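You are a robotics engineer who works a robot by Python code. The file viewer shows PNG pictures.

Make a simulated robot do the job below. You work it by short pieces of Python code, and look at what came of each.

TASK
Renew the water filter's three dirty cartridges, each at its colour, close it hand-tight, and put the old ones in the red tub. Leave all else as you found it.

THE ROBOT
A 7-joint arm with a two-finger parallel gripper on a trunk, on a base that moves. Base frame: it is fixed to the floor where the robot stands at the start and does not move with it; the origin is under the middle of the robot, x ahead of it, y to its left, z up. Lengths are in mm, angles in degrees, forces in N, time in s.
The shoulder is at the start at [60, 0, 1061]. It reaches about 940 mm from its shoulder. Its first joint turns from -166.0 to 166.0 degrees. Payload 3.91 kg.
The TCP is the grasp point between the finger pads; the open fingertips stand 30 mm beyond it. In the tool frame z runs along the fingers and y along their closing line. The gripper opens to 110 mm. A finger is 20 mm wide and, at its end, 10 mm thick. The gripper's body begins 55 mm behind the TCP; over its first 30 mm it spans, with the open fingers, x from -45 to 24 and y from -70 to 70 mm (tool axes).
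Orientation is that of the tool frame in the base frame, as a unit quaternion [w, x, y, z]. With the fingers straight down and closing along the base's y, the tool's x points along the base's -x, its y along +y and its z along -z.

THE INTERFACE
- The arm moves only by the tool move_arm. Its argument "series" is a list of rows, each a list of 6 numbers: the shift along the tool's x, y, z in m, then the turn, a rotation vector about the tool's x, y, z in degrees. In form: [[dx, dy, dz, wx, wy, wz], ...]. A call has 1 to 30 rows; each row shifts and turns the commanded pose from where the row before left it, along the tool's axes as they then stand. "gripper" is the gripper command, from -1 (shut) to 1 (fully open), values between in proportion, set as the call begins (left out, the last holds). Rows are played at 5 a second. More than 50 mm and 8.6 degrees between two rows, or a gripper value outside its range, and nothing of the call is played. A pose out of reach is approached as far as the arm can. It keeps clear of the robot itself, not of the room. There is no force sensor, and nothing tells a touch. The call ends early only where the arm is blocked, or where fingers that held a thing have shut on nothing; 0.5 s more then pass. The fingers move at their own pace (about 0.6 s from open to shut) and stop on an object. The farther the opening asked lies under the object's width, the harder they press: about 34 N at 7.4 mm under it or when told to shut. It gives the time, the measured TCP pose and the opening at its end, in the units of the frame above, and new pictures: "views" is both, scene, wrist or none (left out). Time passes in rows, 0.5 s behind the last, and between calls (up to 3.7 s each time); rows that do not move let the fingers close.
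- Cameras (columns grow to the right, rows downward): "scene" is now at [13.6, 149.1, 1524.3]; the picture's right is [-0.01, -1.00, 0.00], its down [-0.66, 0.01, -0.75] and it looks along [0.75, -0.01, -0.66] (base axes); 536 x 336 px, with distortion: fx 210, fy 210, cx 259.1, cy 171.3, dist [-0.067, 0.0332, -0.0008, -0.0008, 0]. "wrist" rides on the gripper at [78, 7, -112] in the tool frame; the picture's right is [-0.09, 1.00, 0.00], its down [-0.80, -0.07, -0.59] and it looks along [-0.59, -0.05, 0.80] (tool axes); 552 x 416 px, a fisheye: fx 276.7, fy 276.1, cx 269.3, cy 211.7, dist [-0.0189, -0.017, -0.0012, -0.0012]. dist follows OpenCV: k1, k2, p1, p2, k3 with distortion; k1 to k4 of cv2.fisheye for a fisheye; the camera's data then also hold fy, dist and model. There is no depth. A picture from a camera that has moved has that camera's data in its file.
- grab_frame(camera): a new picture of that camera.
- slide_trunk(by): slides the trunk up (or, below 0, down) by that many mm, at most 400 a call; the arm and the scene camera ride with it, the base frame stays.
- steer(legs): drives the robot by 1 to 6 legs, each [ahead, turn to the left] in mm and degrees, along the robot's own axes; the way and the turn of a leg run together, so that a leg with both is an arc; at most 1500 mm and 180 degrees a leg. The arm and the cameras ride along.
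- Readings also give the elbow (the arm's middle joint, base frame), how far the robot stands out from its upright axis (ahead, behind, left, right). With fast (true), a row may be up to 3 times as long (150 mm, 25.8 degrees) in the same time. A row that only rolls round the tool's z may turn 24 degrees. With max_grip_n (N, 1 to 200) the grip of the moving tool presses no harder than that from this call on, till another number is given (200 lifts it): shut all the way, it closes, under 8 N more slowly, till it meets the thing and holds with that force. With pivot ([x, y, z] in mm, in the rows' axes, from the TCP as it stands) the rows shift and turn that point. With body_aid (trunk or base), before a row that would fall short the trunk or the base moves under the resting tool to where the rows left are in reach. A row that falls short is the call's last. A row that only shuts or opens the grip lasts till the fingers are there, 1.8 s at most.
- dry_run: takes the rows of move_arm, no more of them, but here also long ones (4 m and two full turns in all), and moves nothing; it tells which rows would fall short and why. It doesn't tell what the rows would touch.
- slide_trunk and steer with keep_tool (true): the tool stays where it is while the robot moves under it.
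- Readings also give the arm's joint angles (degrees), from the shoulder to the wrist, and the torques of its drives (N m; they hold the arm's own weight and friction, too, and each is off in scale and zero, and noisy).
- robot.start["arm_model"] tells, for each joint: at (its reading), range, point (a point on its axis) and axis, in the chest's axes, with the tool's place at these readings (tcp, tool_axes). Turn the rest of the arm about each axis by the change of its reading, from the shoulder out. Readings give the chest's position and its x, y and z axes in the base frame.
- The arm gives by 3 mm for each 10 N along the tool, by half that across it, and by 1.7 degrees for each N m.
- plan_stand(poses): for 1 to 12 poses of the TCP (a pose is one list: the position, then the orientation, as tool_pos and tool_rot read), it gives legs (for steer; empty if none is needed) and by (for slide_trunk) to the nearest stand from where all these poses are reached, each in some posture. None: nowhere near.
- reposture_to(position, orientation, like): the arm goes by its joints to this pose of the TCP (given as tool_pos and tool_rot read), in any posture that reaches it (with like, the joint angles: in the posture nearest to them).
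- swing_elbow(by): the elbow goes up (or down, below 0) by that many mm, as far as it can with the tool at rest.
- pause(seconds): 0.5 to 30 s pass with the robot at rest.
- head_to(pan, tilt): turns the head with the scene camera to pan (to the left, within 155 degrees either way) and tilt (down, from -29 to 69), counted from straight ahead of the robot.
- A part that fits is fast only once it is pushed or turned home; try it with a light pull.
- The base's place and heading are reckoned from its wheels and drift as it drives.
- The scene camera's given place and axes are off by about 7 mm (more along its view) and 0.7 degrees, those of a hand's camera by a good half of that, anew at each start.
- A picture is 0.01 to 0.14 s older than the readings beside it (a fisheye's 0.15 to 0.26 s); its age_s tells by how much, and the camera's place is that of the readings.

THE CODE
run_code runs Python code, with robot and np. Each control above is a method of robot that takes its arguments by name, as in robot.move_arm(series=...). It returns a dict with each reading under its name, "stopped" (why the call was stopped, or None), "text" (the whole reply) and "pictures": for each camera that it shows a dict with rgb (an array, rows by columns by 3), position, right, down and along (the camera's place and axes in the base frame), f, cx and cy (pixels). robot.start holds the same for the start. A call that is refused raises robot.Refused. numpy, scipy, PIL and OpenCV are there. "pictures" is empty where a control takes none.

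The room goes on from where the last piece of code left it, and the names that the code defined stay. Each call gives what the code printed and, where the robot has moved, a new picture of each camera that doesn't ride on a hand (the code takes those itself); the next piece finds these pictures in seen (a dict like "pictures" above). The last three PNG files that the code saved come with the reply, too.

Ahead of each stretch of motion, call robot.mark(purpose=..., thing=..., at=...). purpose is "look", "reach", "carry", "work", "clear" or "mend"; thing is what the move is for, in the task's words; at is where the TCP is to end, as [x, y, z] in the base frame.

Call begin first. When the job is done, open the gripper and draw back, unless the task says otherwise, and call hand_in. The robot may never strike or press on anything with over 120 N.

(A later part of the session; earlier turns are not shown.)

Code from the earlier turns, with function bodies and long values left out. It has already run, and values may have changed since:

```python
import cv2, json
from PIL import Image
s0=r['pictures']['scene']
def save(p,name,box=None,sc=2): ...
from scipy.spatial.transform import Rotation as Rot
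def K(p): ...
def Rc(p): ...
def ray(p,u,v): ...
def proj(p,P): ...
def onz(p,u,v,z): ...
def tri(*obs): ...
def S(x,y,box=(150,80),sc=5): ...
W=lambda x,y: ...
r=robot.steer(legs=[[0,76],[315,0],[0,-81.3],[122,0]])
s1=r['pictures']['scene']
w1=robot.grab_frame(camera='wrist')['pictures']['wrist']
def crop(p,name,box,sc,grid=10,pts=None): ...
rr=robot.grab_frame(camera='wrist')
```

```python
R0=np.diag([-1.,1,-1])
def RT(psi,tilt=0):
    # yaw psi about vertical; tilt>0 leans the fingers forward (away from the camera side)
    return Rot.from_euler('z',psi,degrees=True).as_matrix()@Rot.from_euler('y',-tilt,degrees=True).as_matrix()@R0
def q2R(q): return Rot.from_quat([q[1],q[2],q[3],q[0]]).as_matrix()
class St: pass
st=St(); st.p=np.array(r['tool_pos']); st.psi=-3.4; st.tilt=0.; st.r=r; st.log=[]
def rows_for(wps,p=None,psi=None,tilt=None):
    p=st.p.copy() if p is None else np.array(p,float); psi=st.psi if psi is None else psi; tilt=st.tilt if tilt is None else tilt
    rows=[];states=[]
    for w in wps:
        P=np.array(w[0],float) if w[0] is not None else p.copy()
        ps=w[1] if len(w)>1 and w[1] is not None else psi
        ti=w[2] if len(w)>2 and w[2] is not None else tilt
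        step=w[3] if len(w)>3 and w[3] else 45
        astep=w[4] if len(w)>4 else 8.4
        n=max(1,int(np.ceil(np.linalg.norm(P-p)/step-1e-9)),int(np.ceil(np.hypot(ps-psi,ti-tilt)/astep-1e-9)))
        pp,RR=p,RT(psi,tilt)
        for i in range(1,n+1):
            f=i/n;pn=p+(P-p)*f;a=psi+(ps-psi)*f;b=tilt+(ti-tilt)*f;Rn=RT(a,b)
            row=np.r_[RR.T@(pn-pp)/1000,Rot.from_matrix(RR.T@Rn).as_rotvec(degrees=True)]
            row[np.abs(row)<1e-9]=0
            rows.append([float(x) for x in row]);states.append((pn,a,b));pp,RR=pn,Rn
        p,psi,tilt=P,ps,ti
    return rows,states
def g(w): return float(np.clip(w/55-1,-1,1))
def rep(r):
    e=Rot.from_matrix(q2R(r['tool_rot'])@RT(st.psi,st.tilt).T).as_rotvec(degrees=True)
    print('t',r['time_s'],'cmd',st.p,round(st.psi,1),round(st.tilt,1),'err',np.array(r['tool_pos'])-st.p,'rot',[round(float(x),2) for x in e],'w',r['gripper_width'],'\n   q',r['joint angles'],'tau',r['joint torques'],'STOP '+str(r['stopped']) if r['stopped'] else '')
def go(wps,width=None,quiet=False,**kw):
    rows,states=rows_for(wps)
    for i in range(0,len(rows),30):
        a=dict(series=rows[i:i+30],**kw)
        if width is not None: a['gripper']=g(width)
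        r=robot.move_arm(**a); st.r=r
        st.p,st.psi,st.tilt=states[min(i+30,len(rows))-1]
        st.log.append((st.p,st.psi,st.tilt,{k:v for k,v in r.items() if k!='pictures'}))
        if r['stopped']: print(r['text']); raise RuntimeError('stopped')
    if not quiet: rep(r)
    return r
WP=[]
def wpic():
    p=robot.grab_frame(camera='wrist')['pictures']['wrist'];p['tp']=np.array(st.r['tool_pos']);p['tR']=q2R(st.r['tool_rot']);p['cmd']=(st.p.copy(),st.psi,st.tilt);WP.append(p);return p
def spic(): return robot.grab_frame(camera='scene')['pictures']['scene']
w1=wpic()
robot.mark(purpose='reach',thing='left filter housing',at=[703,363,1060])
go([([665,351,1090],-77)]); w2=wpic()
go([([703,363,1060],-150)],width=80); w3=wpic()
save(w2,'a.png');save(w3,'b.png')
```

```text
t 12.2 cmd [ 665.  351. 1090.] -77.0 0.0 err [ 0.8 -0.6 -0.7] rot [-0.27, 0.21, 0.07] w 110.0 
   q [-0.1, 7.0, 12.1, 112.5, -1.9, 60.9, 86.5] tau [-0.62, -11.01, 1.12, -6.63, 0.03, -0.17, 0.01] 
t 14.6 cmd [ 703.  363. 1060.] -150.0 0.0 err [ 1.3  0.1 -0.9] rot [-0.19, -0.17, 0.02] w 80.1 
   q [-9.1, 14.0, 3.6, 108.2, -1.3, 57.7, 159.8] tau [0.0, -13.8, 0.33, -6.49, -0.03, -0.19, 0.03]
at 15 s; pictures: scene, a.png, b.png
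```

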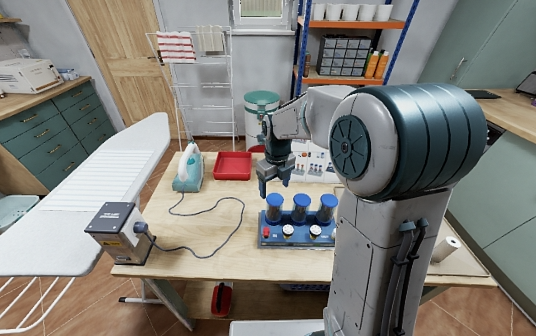

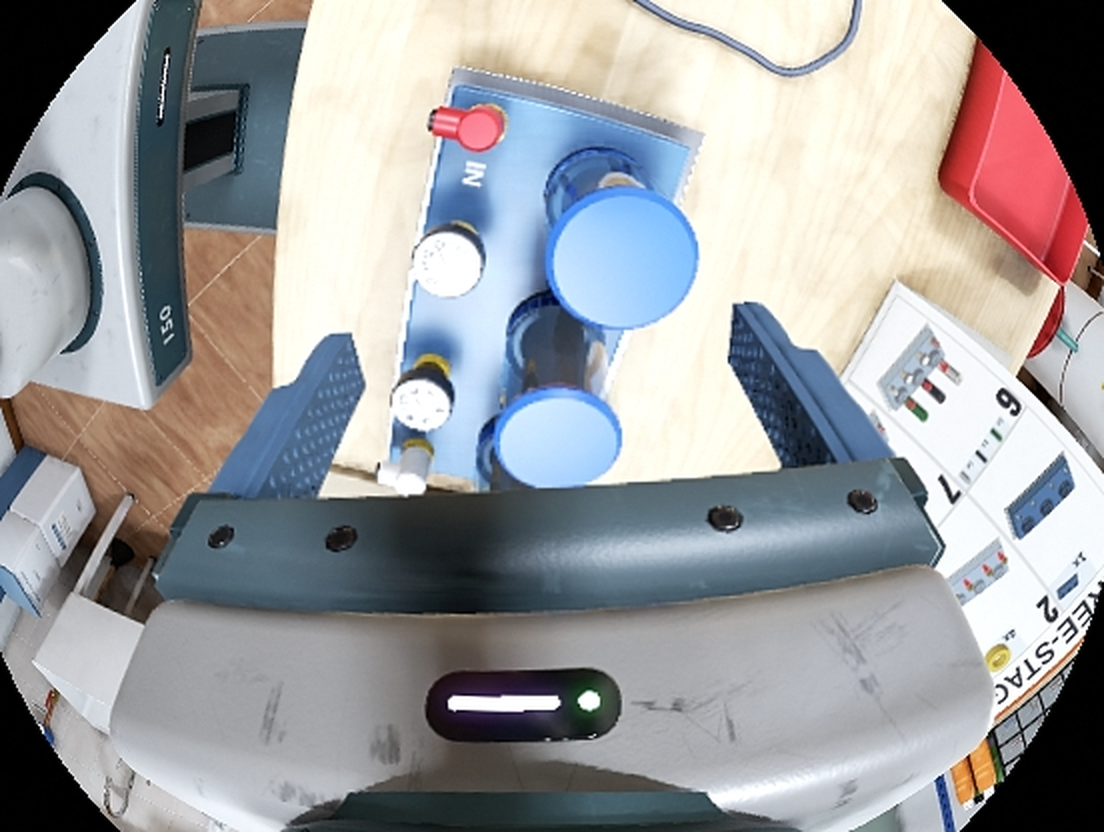

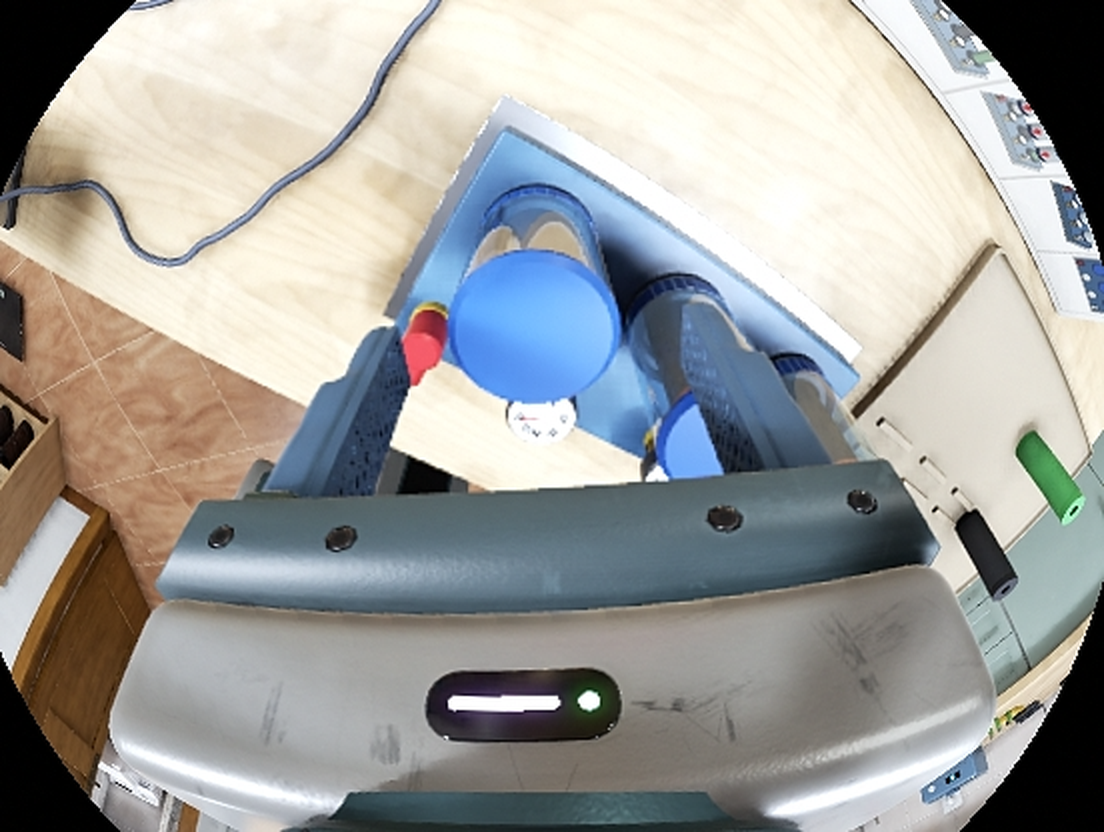

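```python
crop(w2,'a.png',(180,25,370,255),5)
crop(w3,'b.png',(180,40,440,250),5)
s3=seen['scene'];crop(s3,'c.png',(205,130,345,255),8)
print(tri((w1,312.3,210.5),(w2,*W(623,260)),(w3,*W(534,329))))
print(tri((w1,220.7,213.8),(w2,*W(557,445))))
print(tri((w1,263.6,120.2),(w2,*W(447,262)),(w3,*W(541,419))))
print(tri((w1,341.5,82),(w2,*W(455,68)),(w3,*W(386,312))))
for p in WP:
    print((p['tR'].T@(p['position']-p['tp'])), np.round(p['tR'].T@Rc(p),4).tolist())
```

```text
(array([696.8, 361.6, 998.7]), [0.8, 0.4, 0.7])
(array([ 684. ,  273. , 1004.8]), [1.1, 1.1])
(array([620.1, 324. , 932.3]), [0.9, 1.6, 2.5])
(array([602.5, 426.8, 852.7]), [3.3, 0.1, 3.3])
[  76.3    6.7 -110.3] [[-0.0876, -0.8009, -0.5923], [0.9961, -0.0709, -0.0514], [-0.0009, -0.5945, 0.8041]]
[  77.6    6.7 -113.2] [[-0.0865, -0.8021, -0.591], [0.9963, -0.069, -0.052], [0.0009, -0.5933, 0.805]]
[  79.1    7.  -112.9] [[-0.086, -0.8011, -0.5924], [0.9963, -0.0698, -0.0503], [-0.001, -0.5946, 0.8041]]
at 15 s; pictures: a.png, b.png, c.png
```

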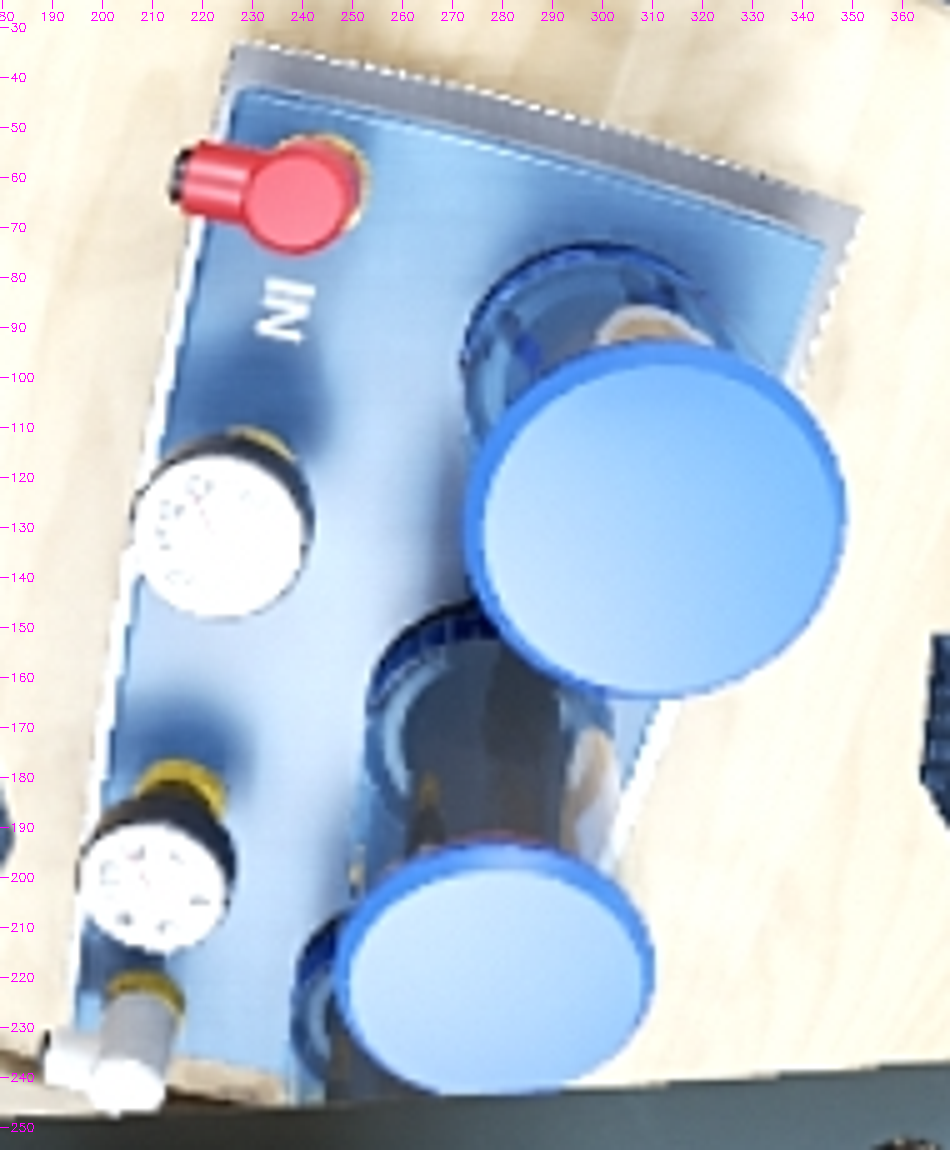

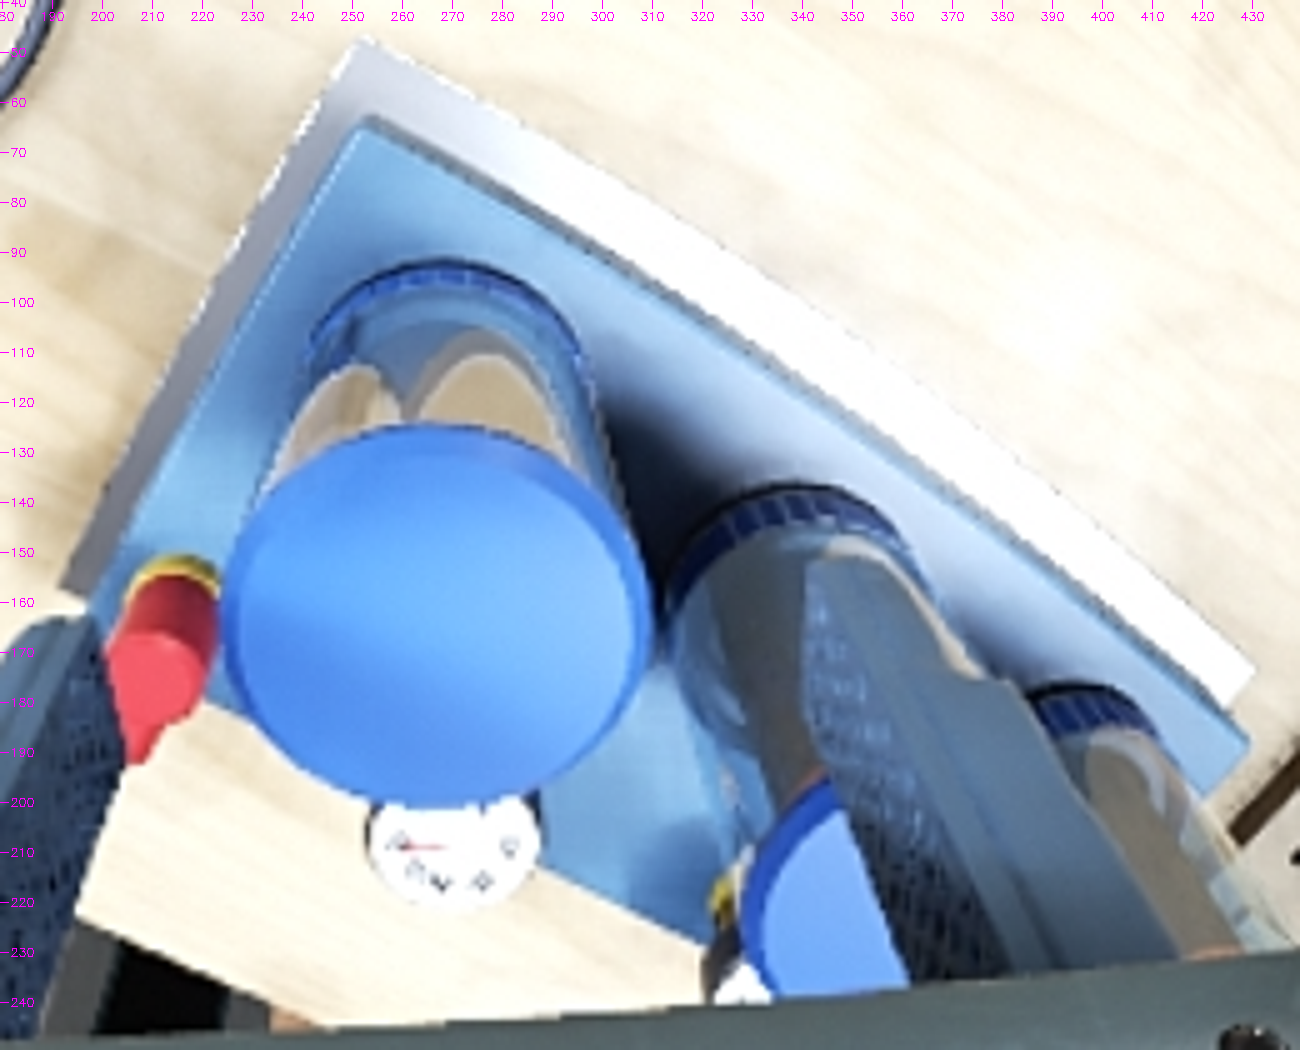

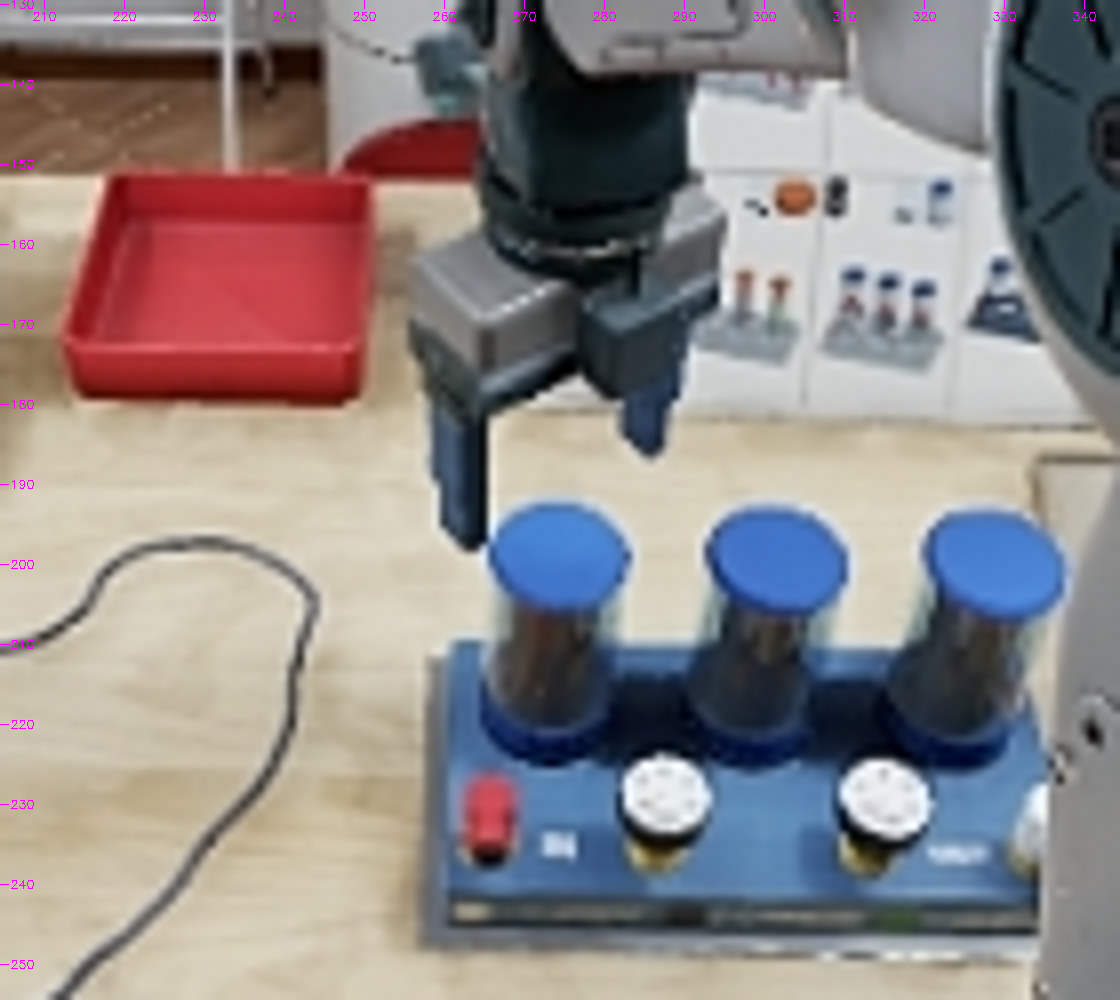

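```python
Cm=np.array([78,7,-112.]);Rm=Rot.from_matrix(np.mean([p['tR'].T@Rc(p) for p in WP],0)).as_matrix()
def camT(p,tp,tR,m=np.zeros(6)):
    q=dict(p);Rr=tR@Rm@Rot.from_rotvec(m[3:],degrees=True).as_matrix()
    q['position']=tp+tR@(Cm+m[:3]);q['right'],q['down'],q['along']=Rr.T;return q
def fing(w):
    return np.array([[x,s*(w/2+t),z] for s in(-1,1) for x in(-10,10) for t,z in [(0,30),(10,30),(0,20),(0,10),(0,0),(0,-10),(0,-20),(0,-30)]])
c=camT(w2,np.zeros(3),np.eye(3))
crop(w2,'a.png',(100,150,200,255),10,pts=proj(c,fing(110)))
crop(w2,'b.png',(350,140,450,245),10,pts=proj(c,fing(110)))
crop(w3,'c.png',(130,135,410,255),5,pts=proj(c,fing(80.1)))
```

```text
at 15 s; pictures: a.png, b.png, c.png
```

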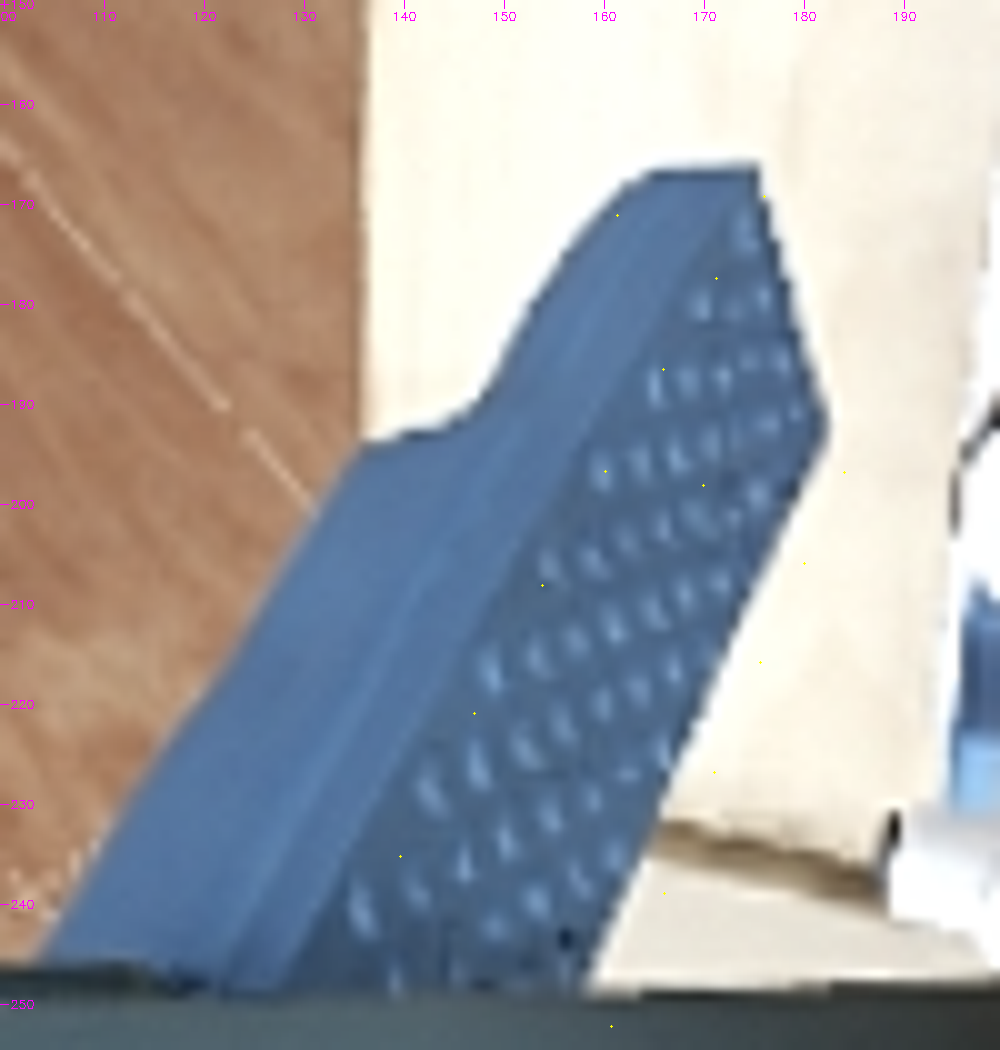

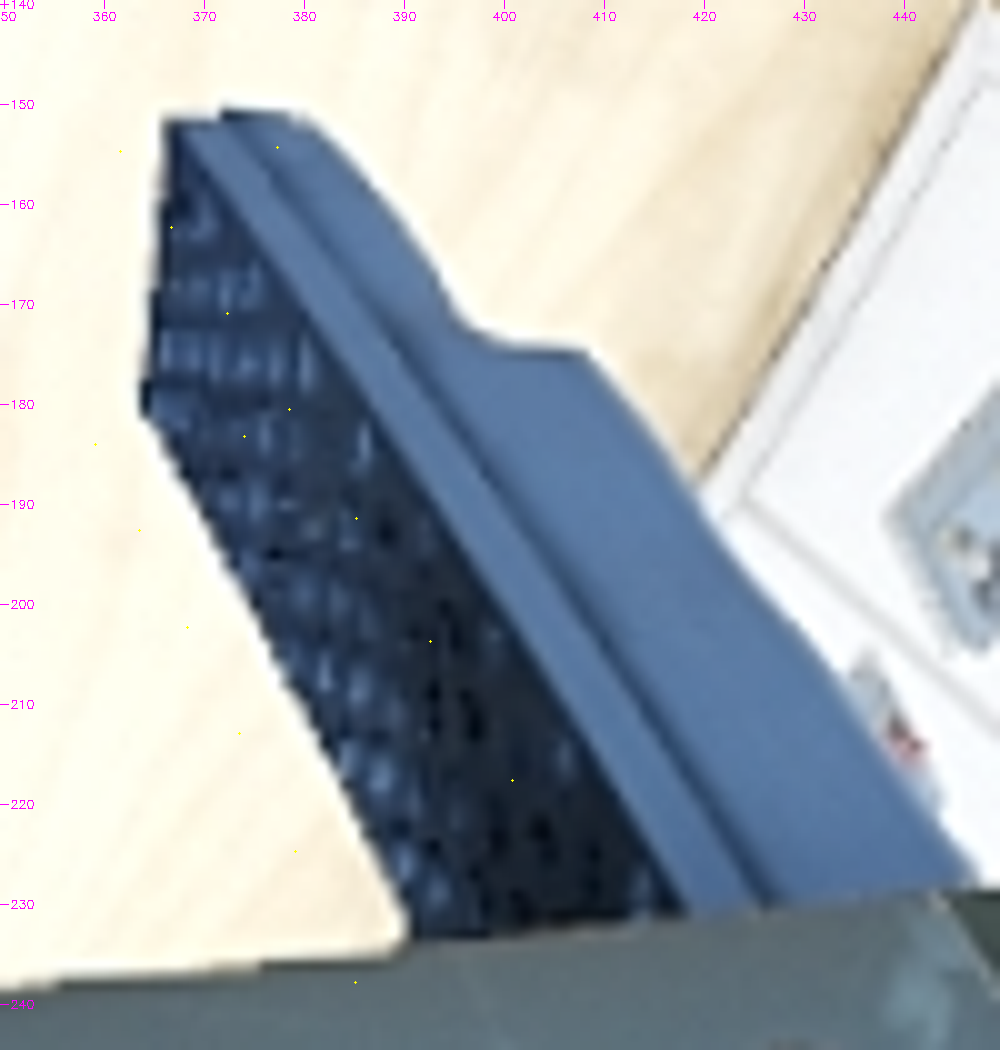

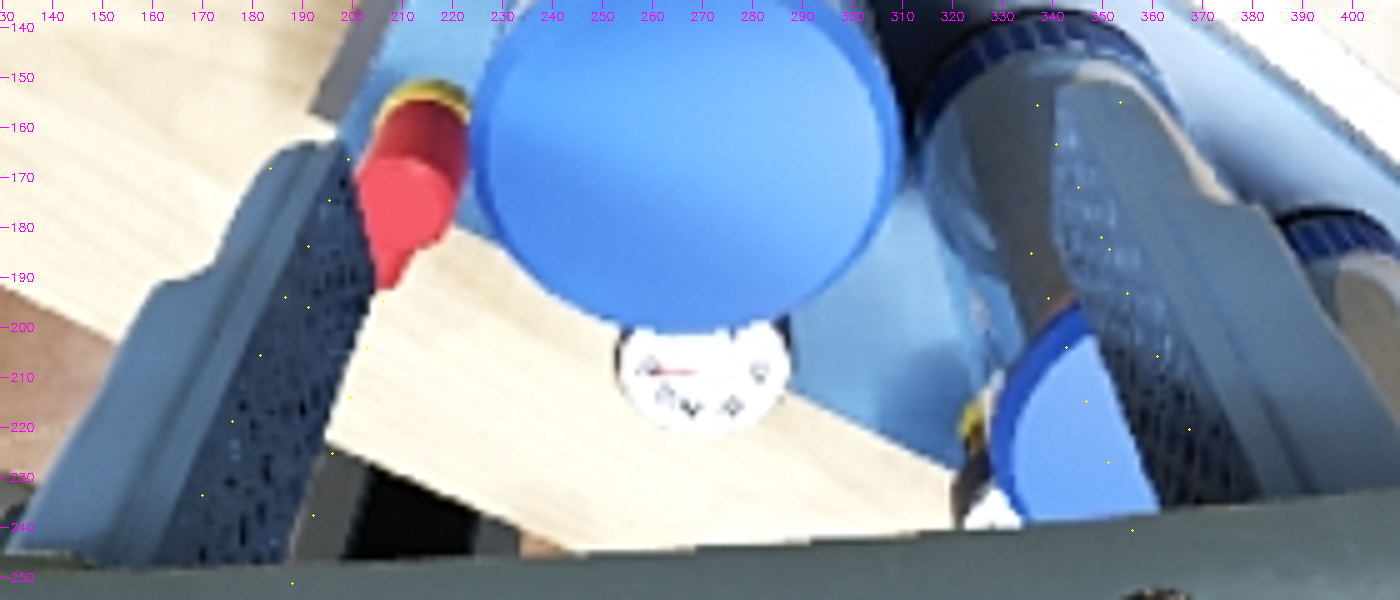

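```python
from scipy.optimize import least_squares
from scipy.ndimage import map_coordinates, gaussian_filter1d
def circ(c,r,a): a=np.radians(a);return np.c_[c[0]+r*np.cos(a),c[1]+r*np.sin(a),np.full(len(a),c[2])]
def edges(p,uv,ctr,rng=2.0,minc=8):
    # refine points of a closed curve along its normal
    im=np.asarray(p['rgb']).astype(float);out=[]
    t=np.gradient(uv,axis=0);n=np.c_[t[:,1],-t[:,0]];n/=np.linalg.norm(n,axis=1)[:,None]
    s=np.arange(-rng-1,rng+1.01,.1)
    for a,b in zip(uv,n):
        pr=0
        for o in(-.7,0,.7):
            q=a+o*np.array([-b[1],b[0]])+s[:,None]*b
            pr=pr+np.array([map_coordinates(im[...,k],[q[:,1],q[:,0]],order=1) for k in range(3)])/3
        gr=np.linalg.norm(gaussian_filter1d(pr,5,axis=1,order=1),axis=0)[10:-10]*10
        i=gr.argmax()
        if 0<i<len(gr)-1 and gr[i]>minc: out.append(a+s[10+i]*b)
    return np.array(out)
def ell(cx,cy,a,b,rot=0,a0=0,a1=360,n=48):
    t=np.radians(np.linspace(a0,a1,n,endpoint=False));c,s=np.cos(np.radians(rot)),np.sin(np.radians(rot))
    x,y=a*np.cos(t),b*np.sin(t);return np.c_[cx+c*x-s*y,cy+s*x+c*y]
def fitell(p,e,it=2,rng=1.5):
    for i in range(it):
        E=edges(p,e,None,rng);(cx,cy),(A,B),an=cv2.fitEllipse(E.astype(np.float32));e=ell(cx,cy,A/2,B/2,an)
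    return E
# top faces (inner ellipse)
E={}
E[0,'L']=fitell(w1,ell(312.6,210.6,27.8,21.7,-8))
E[0,'M']=fitell(w1,ell(220.3,213.8,27,21.3,12))
E[1,'L']=fitell(w2,ell(311.6,130,35.4,32.7,-15))
E[1,'M']=edges(w2,ell(278.7,221,29.3,23,-3,125,415),None,1.5)
E[2,'L']=fitell(w3,ell(266.6,165.6,39.6,35.6,-4))
crop(w1,'a.png',(180,170,360,250),7,pts=np.r_[E[0,'L'],E[0,'M']])
crop(w2,'b.png',(230,85,360,250),6,pts=np.r_[E[1,'L'],E[1,'M']])
crop(w3,'c.png',(210,110,320,210),8,pts=E[2,'L'])
```

```text
at 15 s; pictures: a.png, b.png, c.png
```

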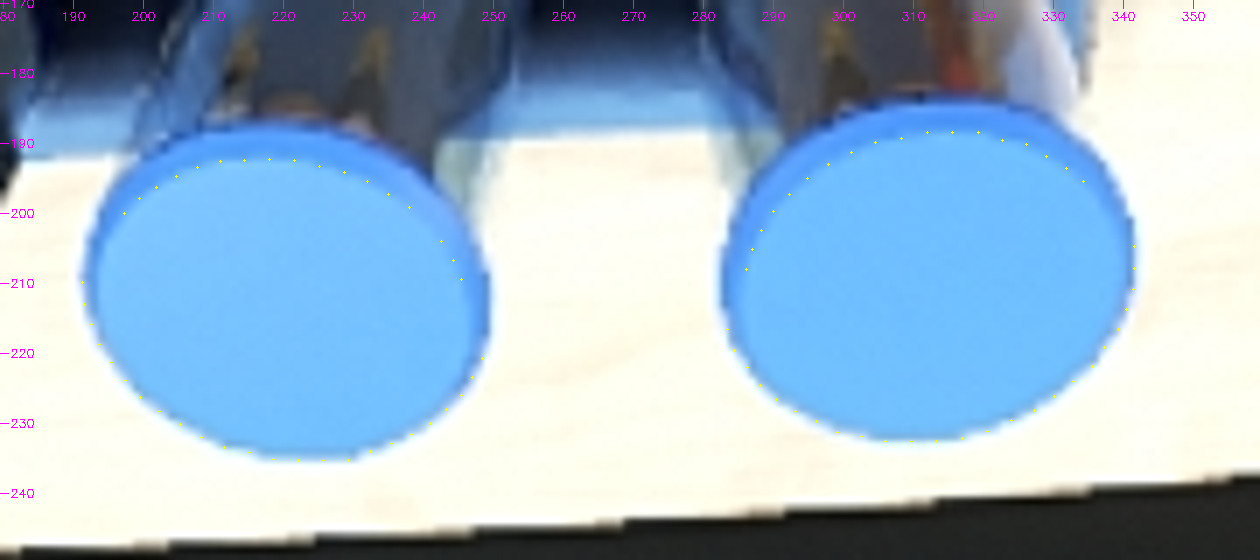

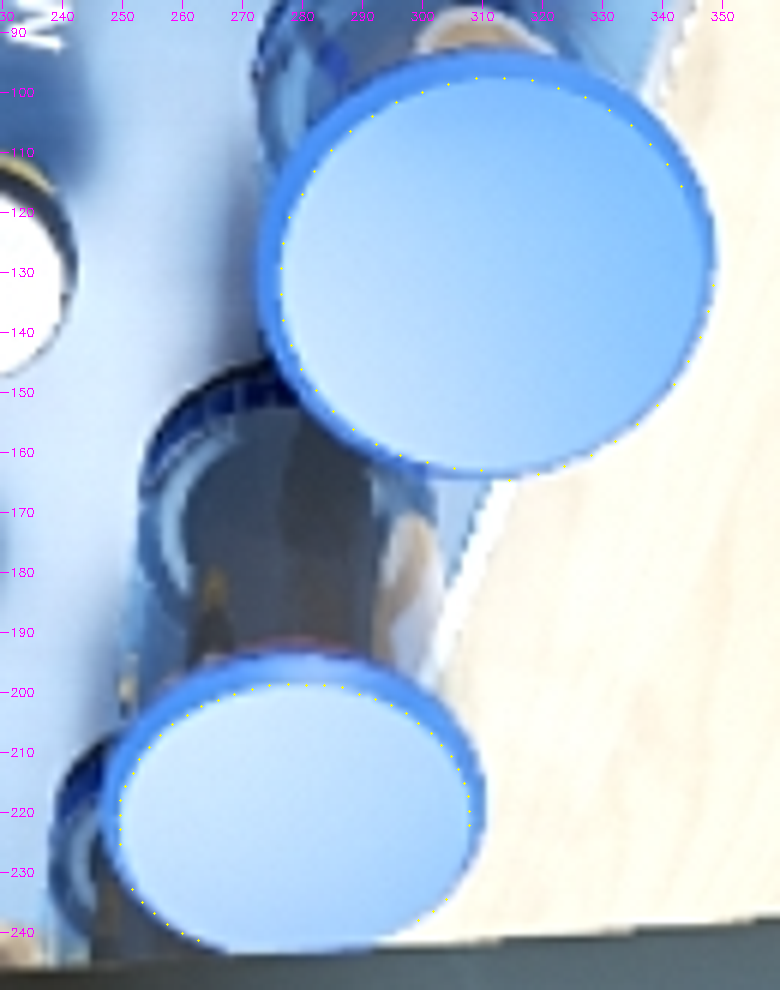

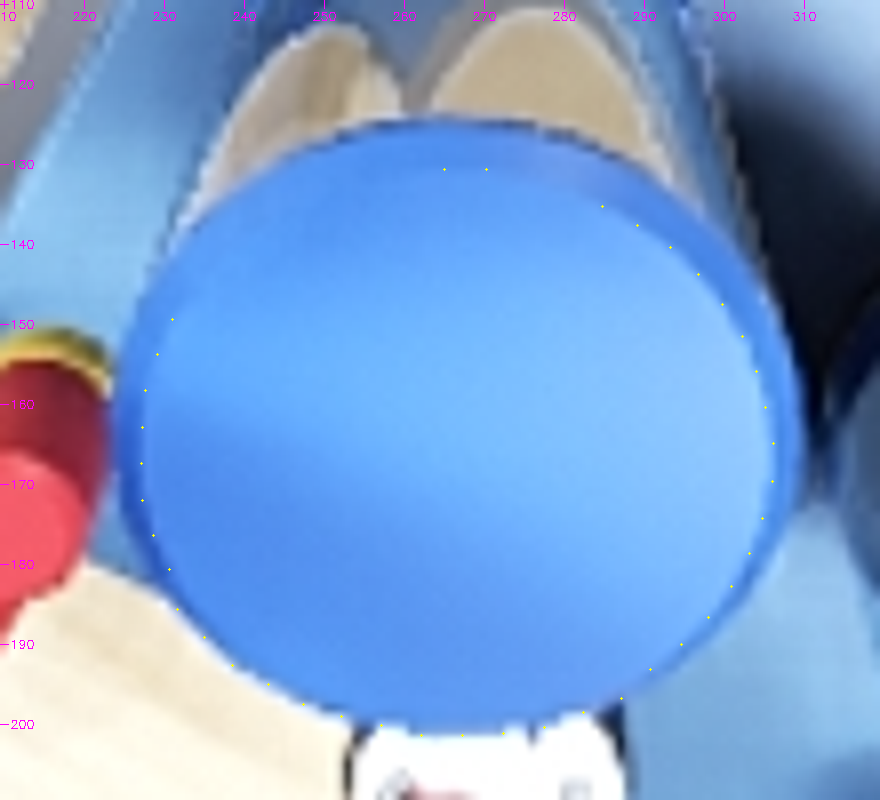

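```python
E={}
E[0,'L']=fitell(w1,ell(312.2,208.3,29.7,24.4,-8))
E[0,'M']=fitell(w1,ell(220.4,211,29.4,24.2,10))
E[1,'L']=fitell(w2,ell(310.7,128.7,38.4,35.8,-10))
E[1,'M']=edges(w2,ell(278.3,218.8,32,26,0,125,415),None,1.5)
E[2,'L']=fitell(w3,ell(266.7,162.7,43.4,38.7,0))
PT={'gL':[(0,263.6,120.2),(1,223.5,131.6),(2,269.7,209)],
    'gR':[(0,182,126.8),(1,210.3,202)],
    'red':[(0,329.3,118.7),(1,238.7,65.3),(2,210.5,175.3)],
    'IN':[(0,299,110),(1,236.7,86.8)],
    'pFL':[(0,341.5,82),(1,226.7,33),(2,191,156.8)],
    'pBL':[(1,352,66.7),(2,251.7,46.3)],
    'bFL':[(0,338.5,93),(1,227.3,42.7)],
    'bBL':[(1,344.3,73.7),(2,252.5,64.5)],
    'green':[(0,33.4,254.6),(2,*W(1073,510))],
    'black':[(0,4,211),(2,*W(1004,589))]}
FO=[(110,-1,1,175.6,165.7),(110,-1,-1,182.6,192.3),(110,1,1,365.8,151.3),(110,1,-1,363.7,180.5),(80.1,-1,1,197.3,162.3),(80.1,1,1,341,151.8),(80.1,1,-1,340,182)]
FL=[(110,-1,-1,158.3,248.5),(110,1,-1,390.7,233),(110,1,1,418.5,231),(110,-1,1,127.5,248.5)]
def rays(p,uv):
    uv=np.atleast_2d(uv);x=(uv[:,0]-p['cx'])/p['f'];y=(uv[:,1]-p['cy'])/p['fy'];td=np.hypot(x,y);t=td;k=p['dist']
    for i in range(12): t=td/(1+k[0]*t**2+k[1]*t**4+k[2]*t**6+k[3]*t**8)
    return np.c_[np.sin(t)*x/td,np.sin(t)*y/td,np.cos(t)]@Rc(p).T
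def pose_est(p):
    # mean of tool reading and camera reading
    R2=Rc(p)@Rm.T;R=Rot.from_matrix([p['tR'],R2]).mean().as_matrix()
    return (p['tp']+p['position']-R@Cm)/2,R
def cres(c,uv,C,r):
    d=rays(c,uv);o=c['position'];t=(C[2]-o[2])/d[:,2];P=o+d*t[:,None]
    return (np.hypot(*(P-C)[:,:2].T)-r)*276/t
def BA(verbose=True):
    names=list(PT);cn=sorted({k[1] for k in E});ids=sorted({k[0] for k in E}|{o[0] for v in PT.values() for o in v})
    P0={i:pose_est(WP[i]) for i in ids}
    x0=np.r_[np.zeros(9),np.zeros(6*len(ids)),np.concatenate([tri(*[(WP[i],u,v) for i,u,v in PT[n]])[0] for n in names]),np.concatenate([C0[n] for n in cn])]
    def un(x):
        a=9+6*len(ids);b=a+3*len(names)
        return x[:6],x[6:9],x[9:a].reshape(-1,6),dict(zip(names,x[a:b].reshape(-1,3))),dict(zip(cn,x[b:].reshape(-1,4)))
    def f(x):
        m,fg,dp,P,C=un(x);res=[m/np.r_[3,3,4,.4,.4,.4],fg/np.r_[.7,.5,.7],(dp/np.r_[.6,.6,.6,.12,.12,.12]).ravel()]
        cam={i:camT(WP[i],P0[i][0]+d[:3],Rot.from_rotvec(d[3:],degrees=True).as_matrix()@P0[i][1],m) for i,d in zip(ids,dp)}
        c=camT(WP[0],np.zeros(3),np.eye(3),m)
        for w,s,sx,u,v in FO: res.append((proj(c,[sx*(10+fg[0]),s*(w/2+fg[1]),30+fg[2]])[0]-[u,v])/.6)
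        for w,s,sx,u,v in FL:
            d=rays(c,[u,v])[0];o=c['position'];t=(s*(w/2+fg[1])-o[1])/d[1];res.append([((o+d*t)[0]-sx*(10+fg[0]))/.6])
        for n in names:
            for i,u,v in PT[n]: res.append((proj(cam[i],P[n])[0]-[u,v])/.6)
        for (i,n),uv in E.items(): res.append(cres(cam[i],uv,C[n][:3],C[n][3])/1.0)
        return np.concatenate(res)
    s=least_squares(f,x0,loss='soft_l1');m,fg,dp,P,C=un(s.x);sd=un(np.sqrt(np.diag(np.linalg.inv(s.jac.T@s.jac))))
    with np.printoptions(precision=2):
        print('cost',s.cost,'m',m,sd[0],'fg',fg);print(dp)
        for n in P: print(n,P[n],sd[3][n])
        for n in C: print(n,C[n],sd[4][n])
    return m,P,C
C0={'L':[697,362,996,29],'M':[686,272,996,29]}
M,P,C=BA()
```

```text
cost 32.916775002979556 m [-3.55 -0.21  2.6  -0.16 -0.35 -0.26] [0.98 0.56 1.82 0.23 0.18 0.15] fg [-0.27  0.47 -0.07]
[[-0.09  0.14  0.34 -0.   -0.05 -0.05]
 [ 0.41  0.6  -0.09 -0.03 -0.01  0.18]
 [-0.27 -1.61 -0.21  0.13 -0.01 -0.03]]
gL [620.87 323.37 938.33] [0.76 0.82 2.12]
gR [611.26 235.7  939.64] [0.97 1.62 2.9 ]
red [629.05 392.24 932.85] [0.74 0.98 2.05]
IN [625.95 363.29 898.07] [0.84 0.96 3.1 ]
pFL [602.75 423.45 864.2 ] [1.03 1.36 3.18]
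pBL [754.93 407.03 863.82] [1.27 1.34 4.23]
bFL [609.87 412.34 895.59] [0.94 1.23 3.05]
bBL [739.7  397.66 891.78] [1.06 1.2  3.52]
green [ 756.1  -155.24  966.59] [2.51 6.99 3.18]
black [ 647.38 -166.02  966.38] [2.16 7.07 3.24]
L [ 694.75  360.11 1002.99   29.27] [0.54 0.72 1.28 0.26]
M [ 684.51  272.07 1004.54   29.09] [0.69 0.85 1.46 0.26]
at 15 s; pictures: none, as the robot has not moved
```

```python
def cam(p): return camT(p,*pose_est(p),M)
def camc(p): return camT(p,p['cmd'][0],RT(p['cmd'][1],p['cmd'][2]),M)
def fitc(c,uv,x0,r=None,z=None):
    def un(x): return np.array([x[0],x[1],x[2] if z is None else z]),(x[3] if r is None else r)
    s=least_squares(lambda x:np.r_[cres(c,uv,*un(x)),1e-4*(x-x0)],np.array(x0,float),loss='soft_l1',f_scale=.4)
    C_,r_=un(s.x);return np.r_[C_,r_],round(float(np.sqrt(np.mean(s.fun**2))),2),len(uv)
print(fitc(camc(w3),E[2,'L'],[695,360,1003,29.2],r=29.2))
robot.mark(purpose='reach',thing='left filter housing',at=[694.5,361,992])
go([([694.5,361,1035],-150),([694.5,361,992],-150,0,25)],width=72)
w=wpic()
uv=proj(camc(w),circ([694.5,361,1003.5],29.2,np.arange(0,360,7.5)))
crop(w,'a.png',(150,100,400,270),5,pts=uv)
```

```text
(array([ 693.4,  361.7, 1004.5,   29.2]), 0.42, 47)
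t 15.7 cmd [694.5 361.  992. ] -150.0 0.0 err [-0.2 -1.7 -0.2] rot [-0.17, 0.19, 0.02] w 72.1 
   q [-9.5, 18.3, 2.9, 115.2, -1.5, 46.7, 159.8] tau [-0.4, -14.29, 0.78, -5.88, 0.02, -0.19, 0.06]
at 16 s; pictures: scene, a.png
```

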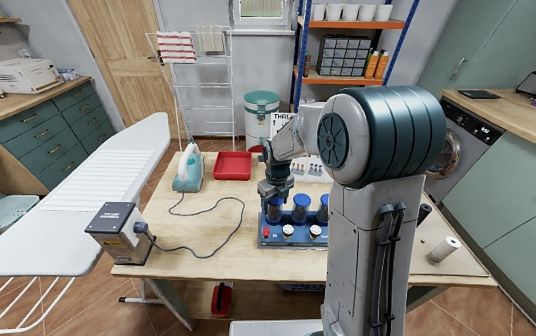

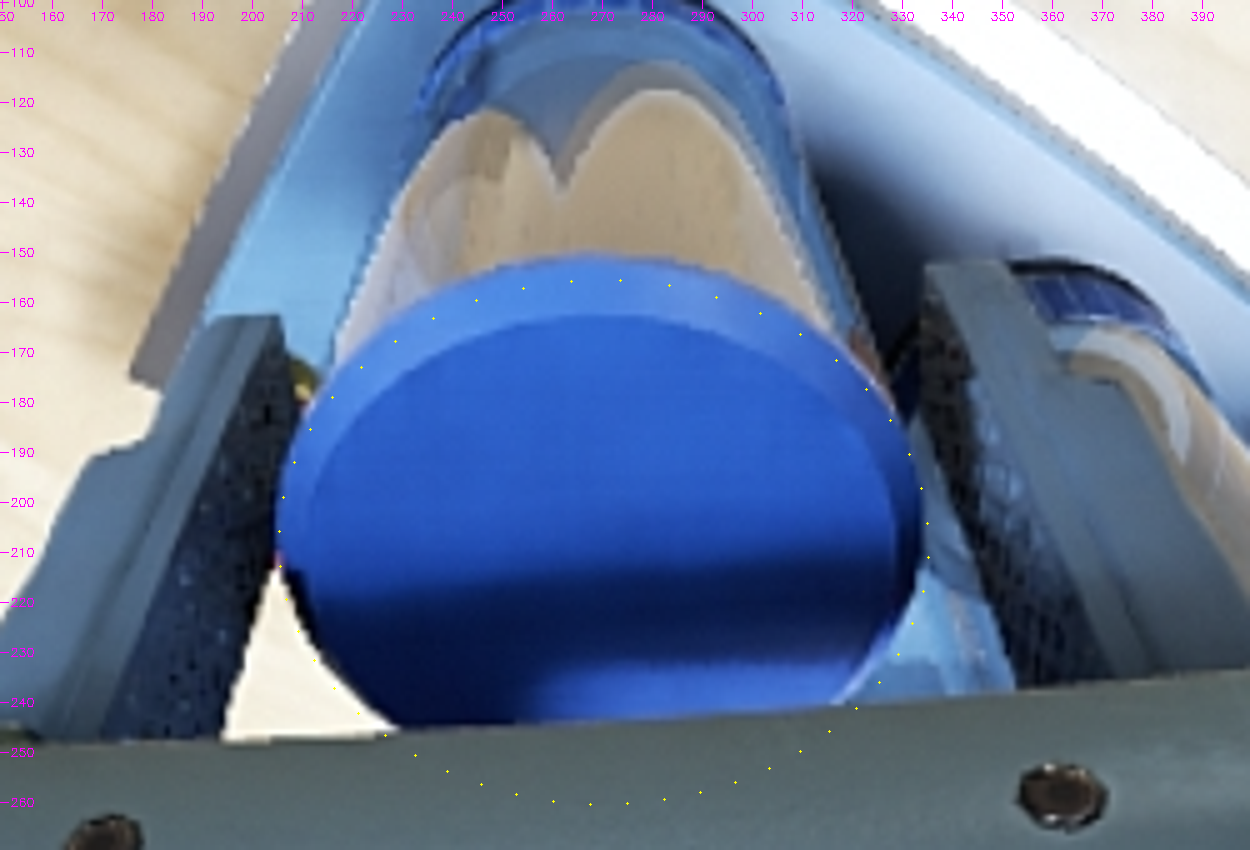

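```python
w4=w
def lidE(p,C_,r=29.2,a0=-125,a1=125,rng=2.5,c=None):
    c=c or cam(p); az=np.degrees(np.arctan2(*(c['position']-C_)[1::-1]))
    return edges(p,proj(c,circ(C_,r,az+np.linspace(a0,a1,44))),None,rng)
c=camc(w4);e=lidE(w4,np.array([694.5,361,999.5]),c=c)
f=fitc(c,e,[695,360,1003,29.2],r=29.2);print(f)
e=lidE(w4,f[0][:3],c=c,rng=1.5);E[3,'L']=e;print(fitc(c,e,[695,360,1003,29.2],r=29.2),fitc(cam(w4),e,[695,360,1003,29.2],r=29.2))
for p in WP: print(pose_est(p)[0]-p['cmd'][0],p['tp']-p['cmd'][0])
crop(w4,'a.png',(130,20,500,270),3.6,pts=np.r_[e,proj(cam(w4),[P[n] for n in P])])
crop(w4,'b.png',(220,20,300,100),12)
print({n:proj(cam(w4),P[n]) for n in P})
```

```text
(array([ 695.8,  361.9, 1002. ,   29.2]), 0.63, 38)
(array([ 695.8,  362. , 1002.4,   29.2]), 0.5, 43) (array([ 695.9,  361.3, 1001.5,   29.2]), 0.51, 43)
[ 0.8 -0.2 -0.8] [0. 0. 0.]
[ 0.7 -0.8 -0.1] [ 0.8 -0.6 -0.7]
[ 1.8  0.3 -0.4] [ 1.3  0.1 -0.9]
[-0.  -0.7 -0.9] [-0.2 -1.7 -0.2]
{'gL': array([[273.1, 247.2]]), 'gR': array([[351.4, 281.3]]), 'red': array([[196.5, 206.8]]), 'IN': array([[234.7, 197.6]]), 'pFL': array([[176.1, 175.8]]), 'pBL': array([[250.1,  37.1]]), 'bFL': array([[179.4, 190.8]]), 'bBL': array([[250.5,  59.8]]), 'green': array([[554.2, 276. ]]), 'black': array([[517.5, 316.6]])}
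at 16 s; pictures: a.png, b.png
```

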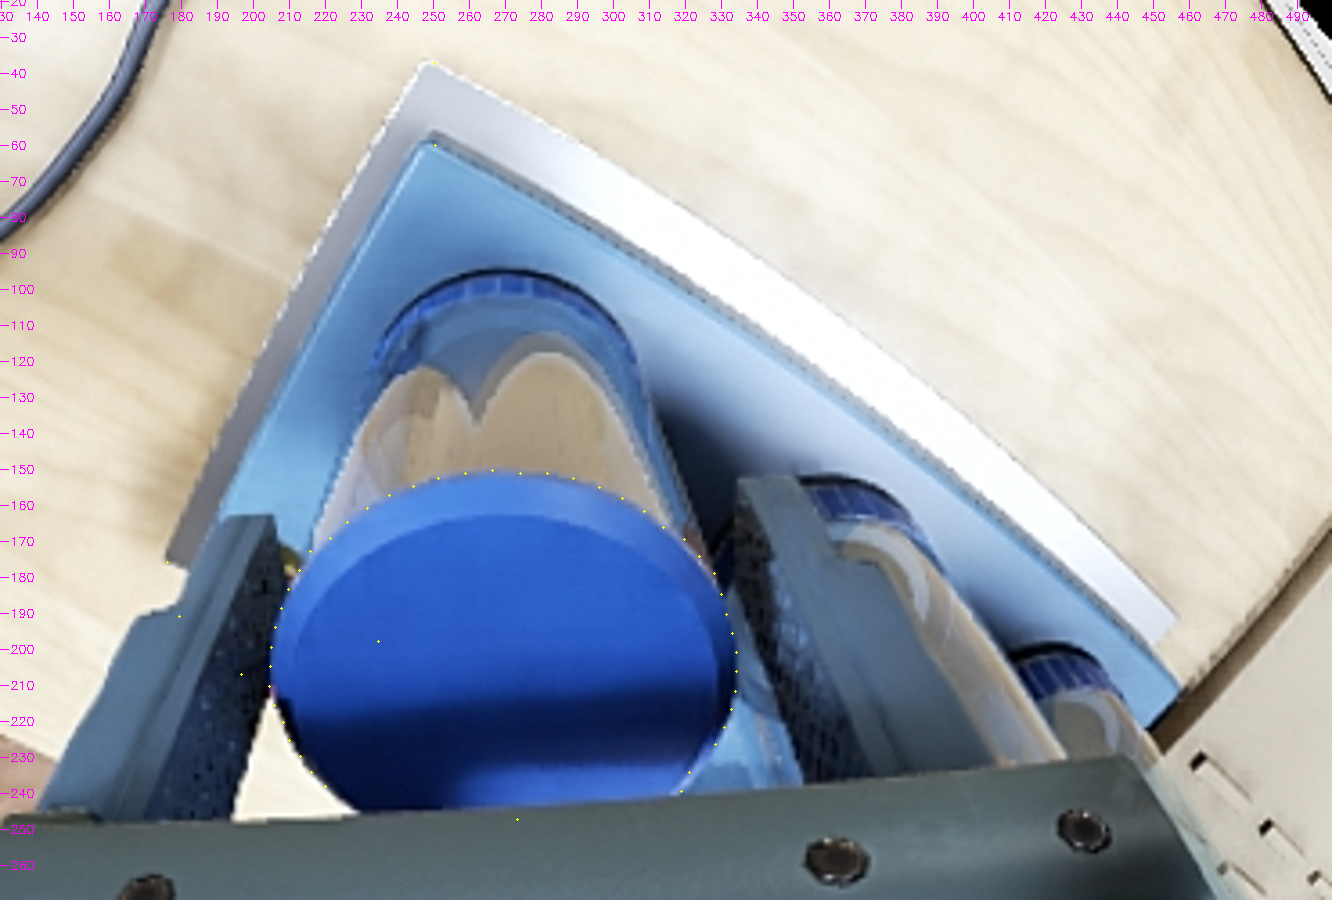

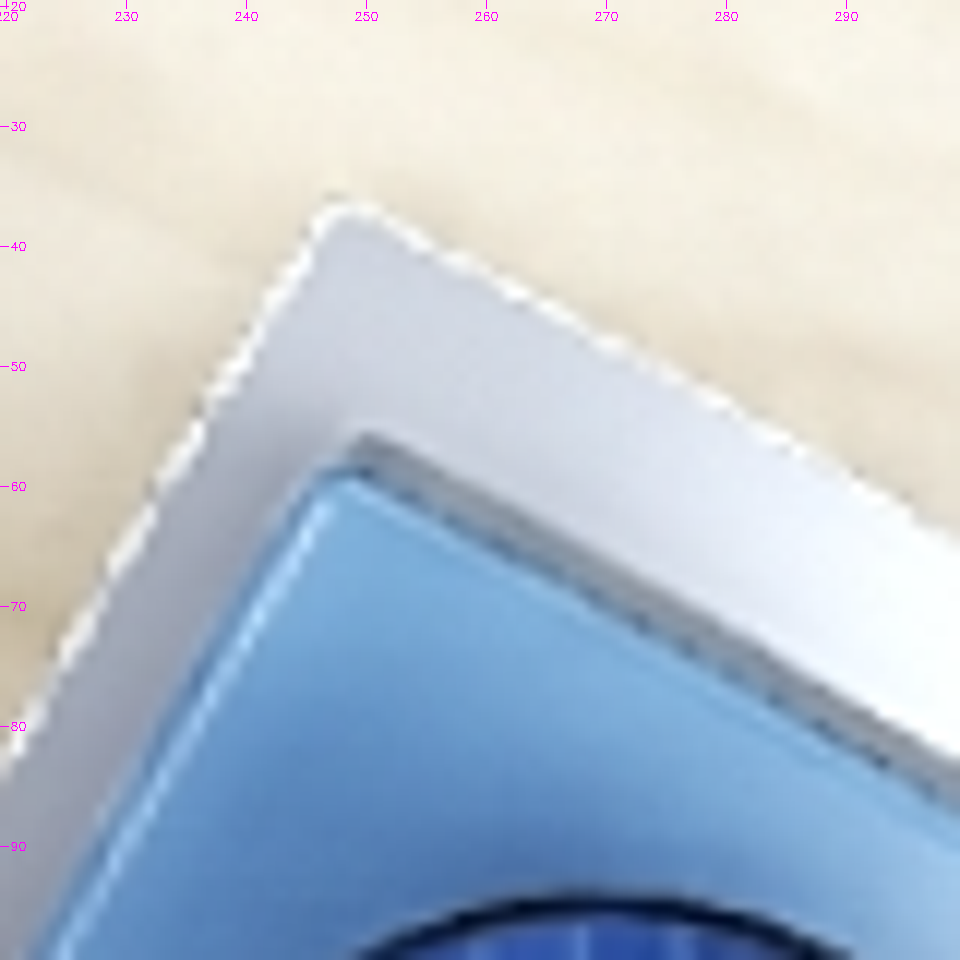

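```python
PT['pBL'].append((3,248,35));PT['bBL'].append((3,248.2,58.8));PT['pFL'].append((3,175,175.5))
M,P,C=BA()
print(fitc(camc(w4),E[3,'L'],[695,360,1003,29.2],r=C['L'][3]))
```

```text
cost 41.93804453087454 m [-3.2  -0.55  0.86  0.05 -0.21 -0.25] [1.01 0.53 1.74 0.2  0.17 0.15] fg [-0.18  0.98 -0.03]
[[-0.21  0.28  0.35  0.   -0.06 -0.04]
 [ 0.41  1.02 -0.23 -0.02 -0.01  0.26]
 [ 0.18 -0.91 -0.55  0.35  0.03  0.01]
 [-0.37 -0.3   0.38 -0.04 -0.08 -0.05]]
gL [620.61 323.8  936.24] [0.72 0.75 1.87]
gR [611.1  234.91 937.08] [0.95 1.59 2.76]
red [628.73 393.54 930.92] [0.71 0.8  1.8 ]
IN [625.64 364.33 895.4 ] [0.8  0.83 2.84]
pFL [601.98 425.2  862.13] [0.99 1.04 2.58]
pBL [756.56 409.38 860.53] [1.02 1.   3.88]
bFL [609.23 413.99 893.19] [0.87 1.02 2.83]
bBL [740.51 399.57 890.42] [0.85 0.87 3.01]
green [ 758.27 -160.55  963.36] [2.47 6.75 3.11]
black [ 648.34 -171.99  962.97] [2.12 6.61 3.1 ]
L [ 695.19  360.93 1002.07   29.58] [0.48 0.56 1.21 0.23]
M [ 685.04  271.91 1003.38   29.37] [0.67 0.79 1.41 0.24]
(array([ 695.5,  361.9, 1002.5,   29.6]), 0.49, 43)
at 16 s; pictures: none, as the robot has not moved
```

```python
HL=np.array([695.2,361.4])
go([([*HL,992],-150)],width=0); wa=wpic()
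robot.mark(purpose='work',thing='left filter housing',at=[*HL,995])
go([(None,-142)]); 
go([(None,-118,0,None,12)]); wb=wpic()
crop(wa,'a.png',(150,20,400,270),4);crop(wb,'b.png',(150,20,400,270),4)
```

```text
t 16.6 cmd [695.2 361.4 992. ] -150.0 0.0 err [-0.9 -1.7 -0.4] rot [-0.17, 0.19, 0.02] w 58.0 
   q [-9.5, 18.3, 3.0, 115.2, -1.4, 46.7, 159.9] tau [-0.79, -13.98, 0.67, -6.27, -0.24, 0.02, 0.23] 
t 17.2 cmd [695.2 361.4 992. ] -142.0 0.0 err [-0.9 -1.7 -0.4] rot [-0.07, 0.22, -0.44] w 58.0 
   q [-8.5, 18.4, 4.2, 115.1, -2.0, 46.7, 153.0] tau [-0.32, -14.4, 1.49, -7.28, 0.23, -1.0, -0.05] 
t 17.9 cmd [695.2 361.4 992. ] -118.0 0.0 err [-0.9 -1.7 -0.2] rot [-0.22, 0.14, -0.31] w 58.0 
   q [-2.8, 18.6, 11.0, 115.1, -5.1, 46.8, 131.6] tau [-0.87, -14.02, 2.23, -7.81, 0.31, -0.52, 0.06]
at 18 s; pictures: scene, a.png, b.png
```

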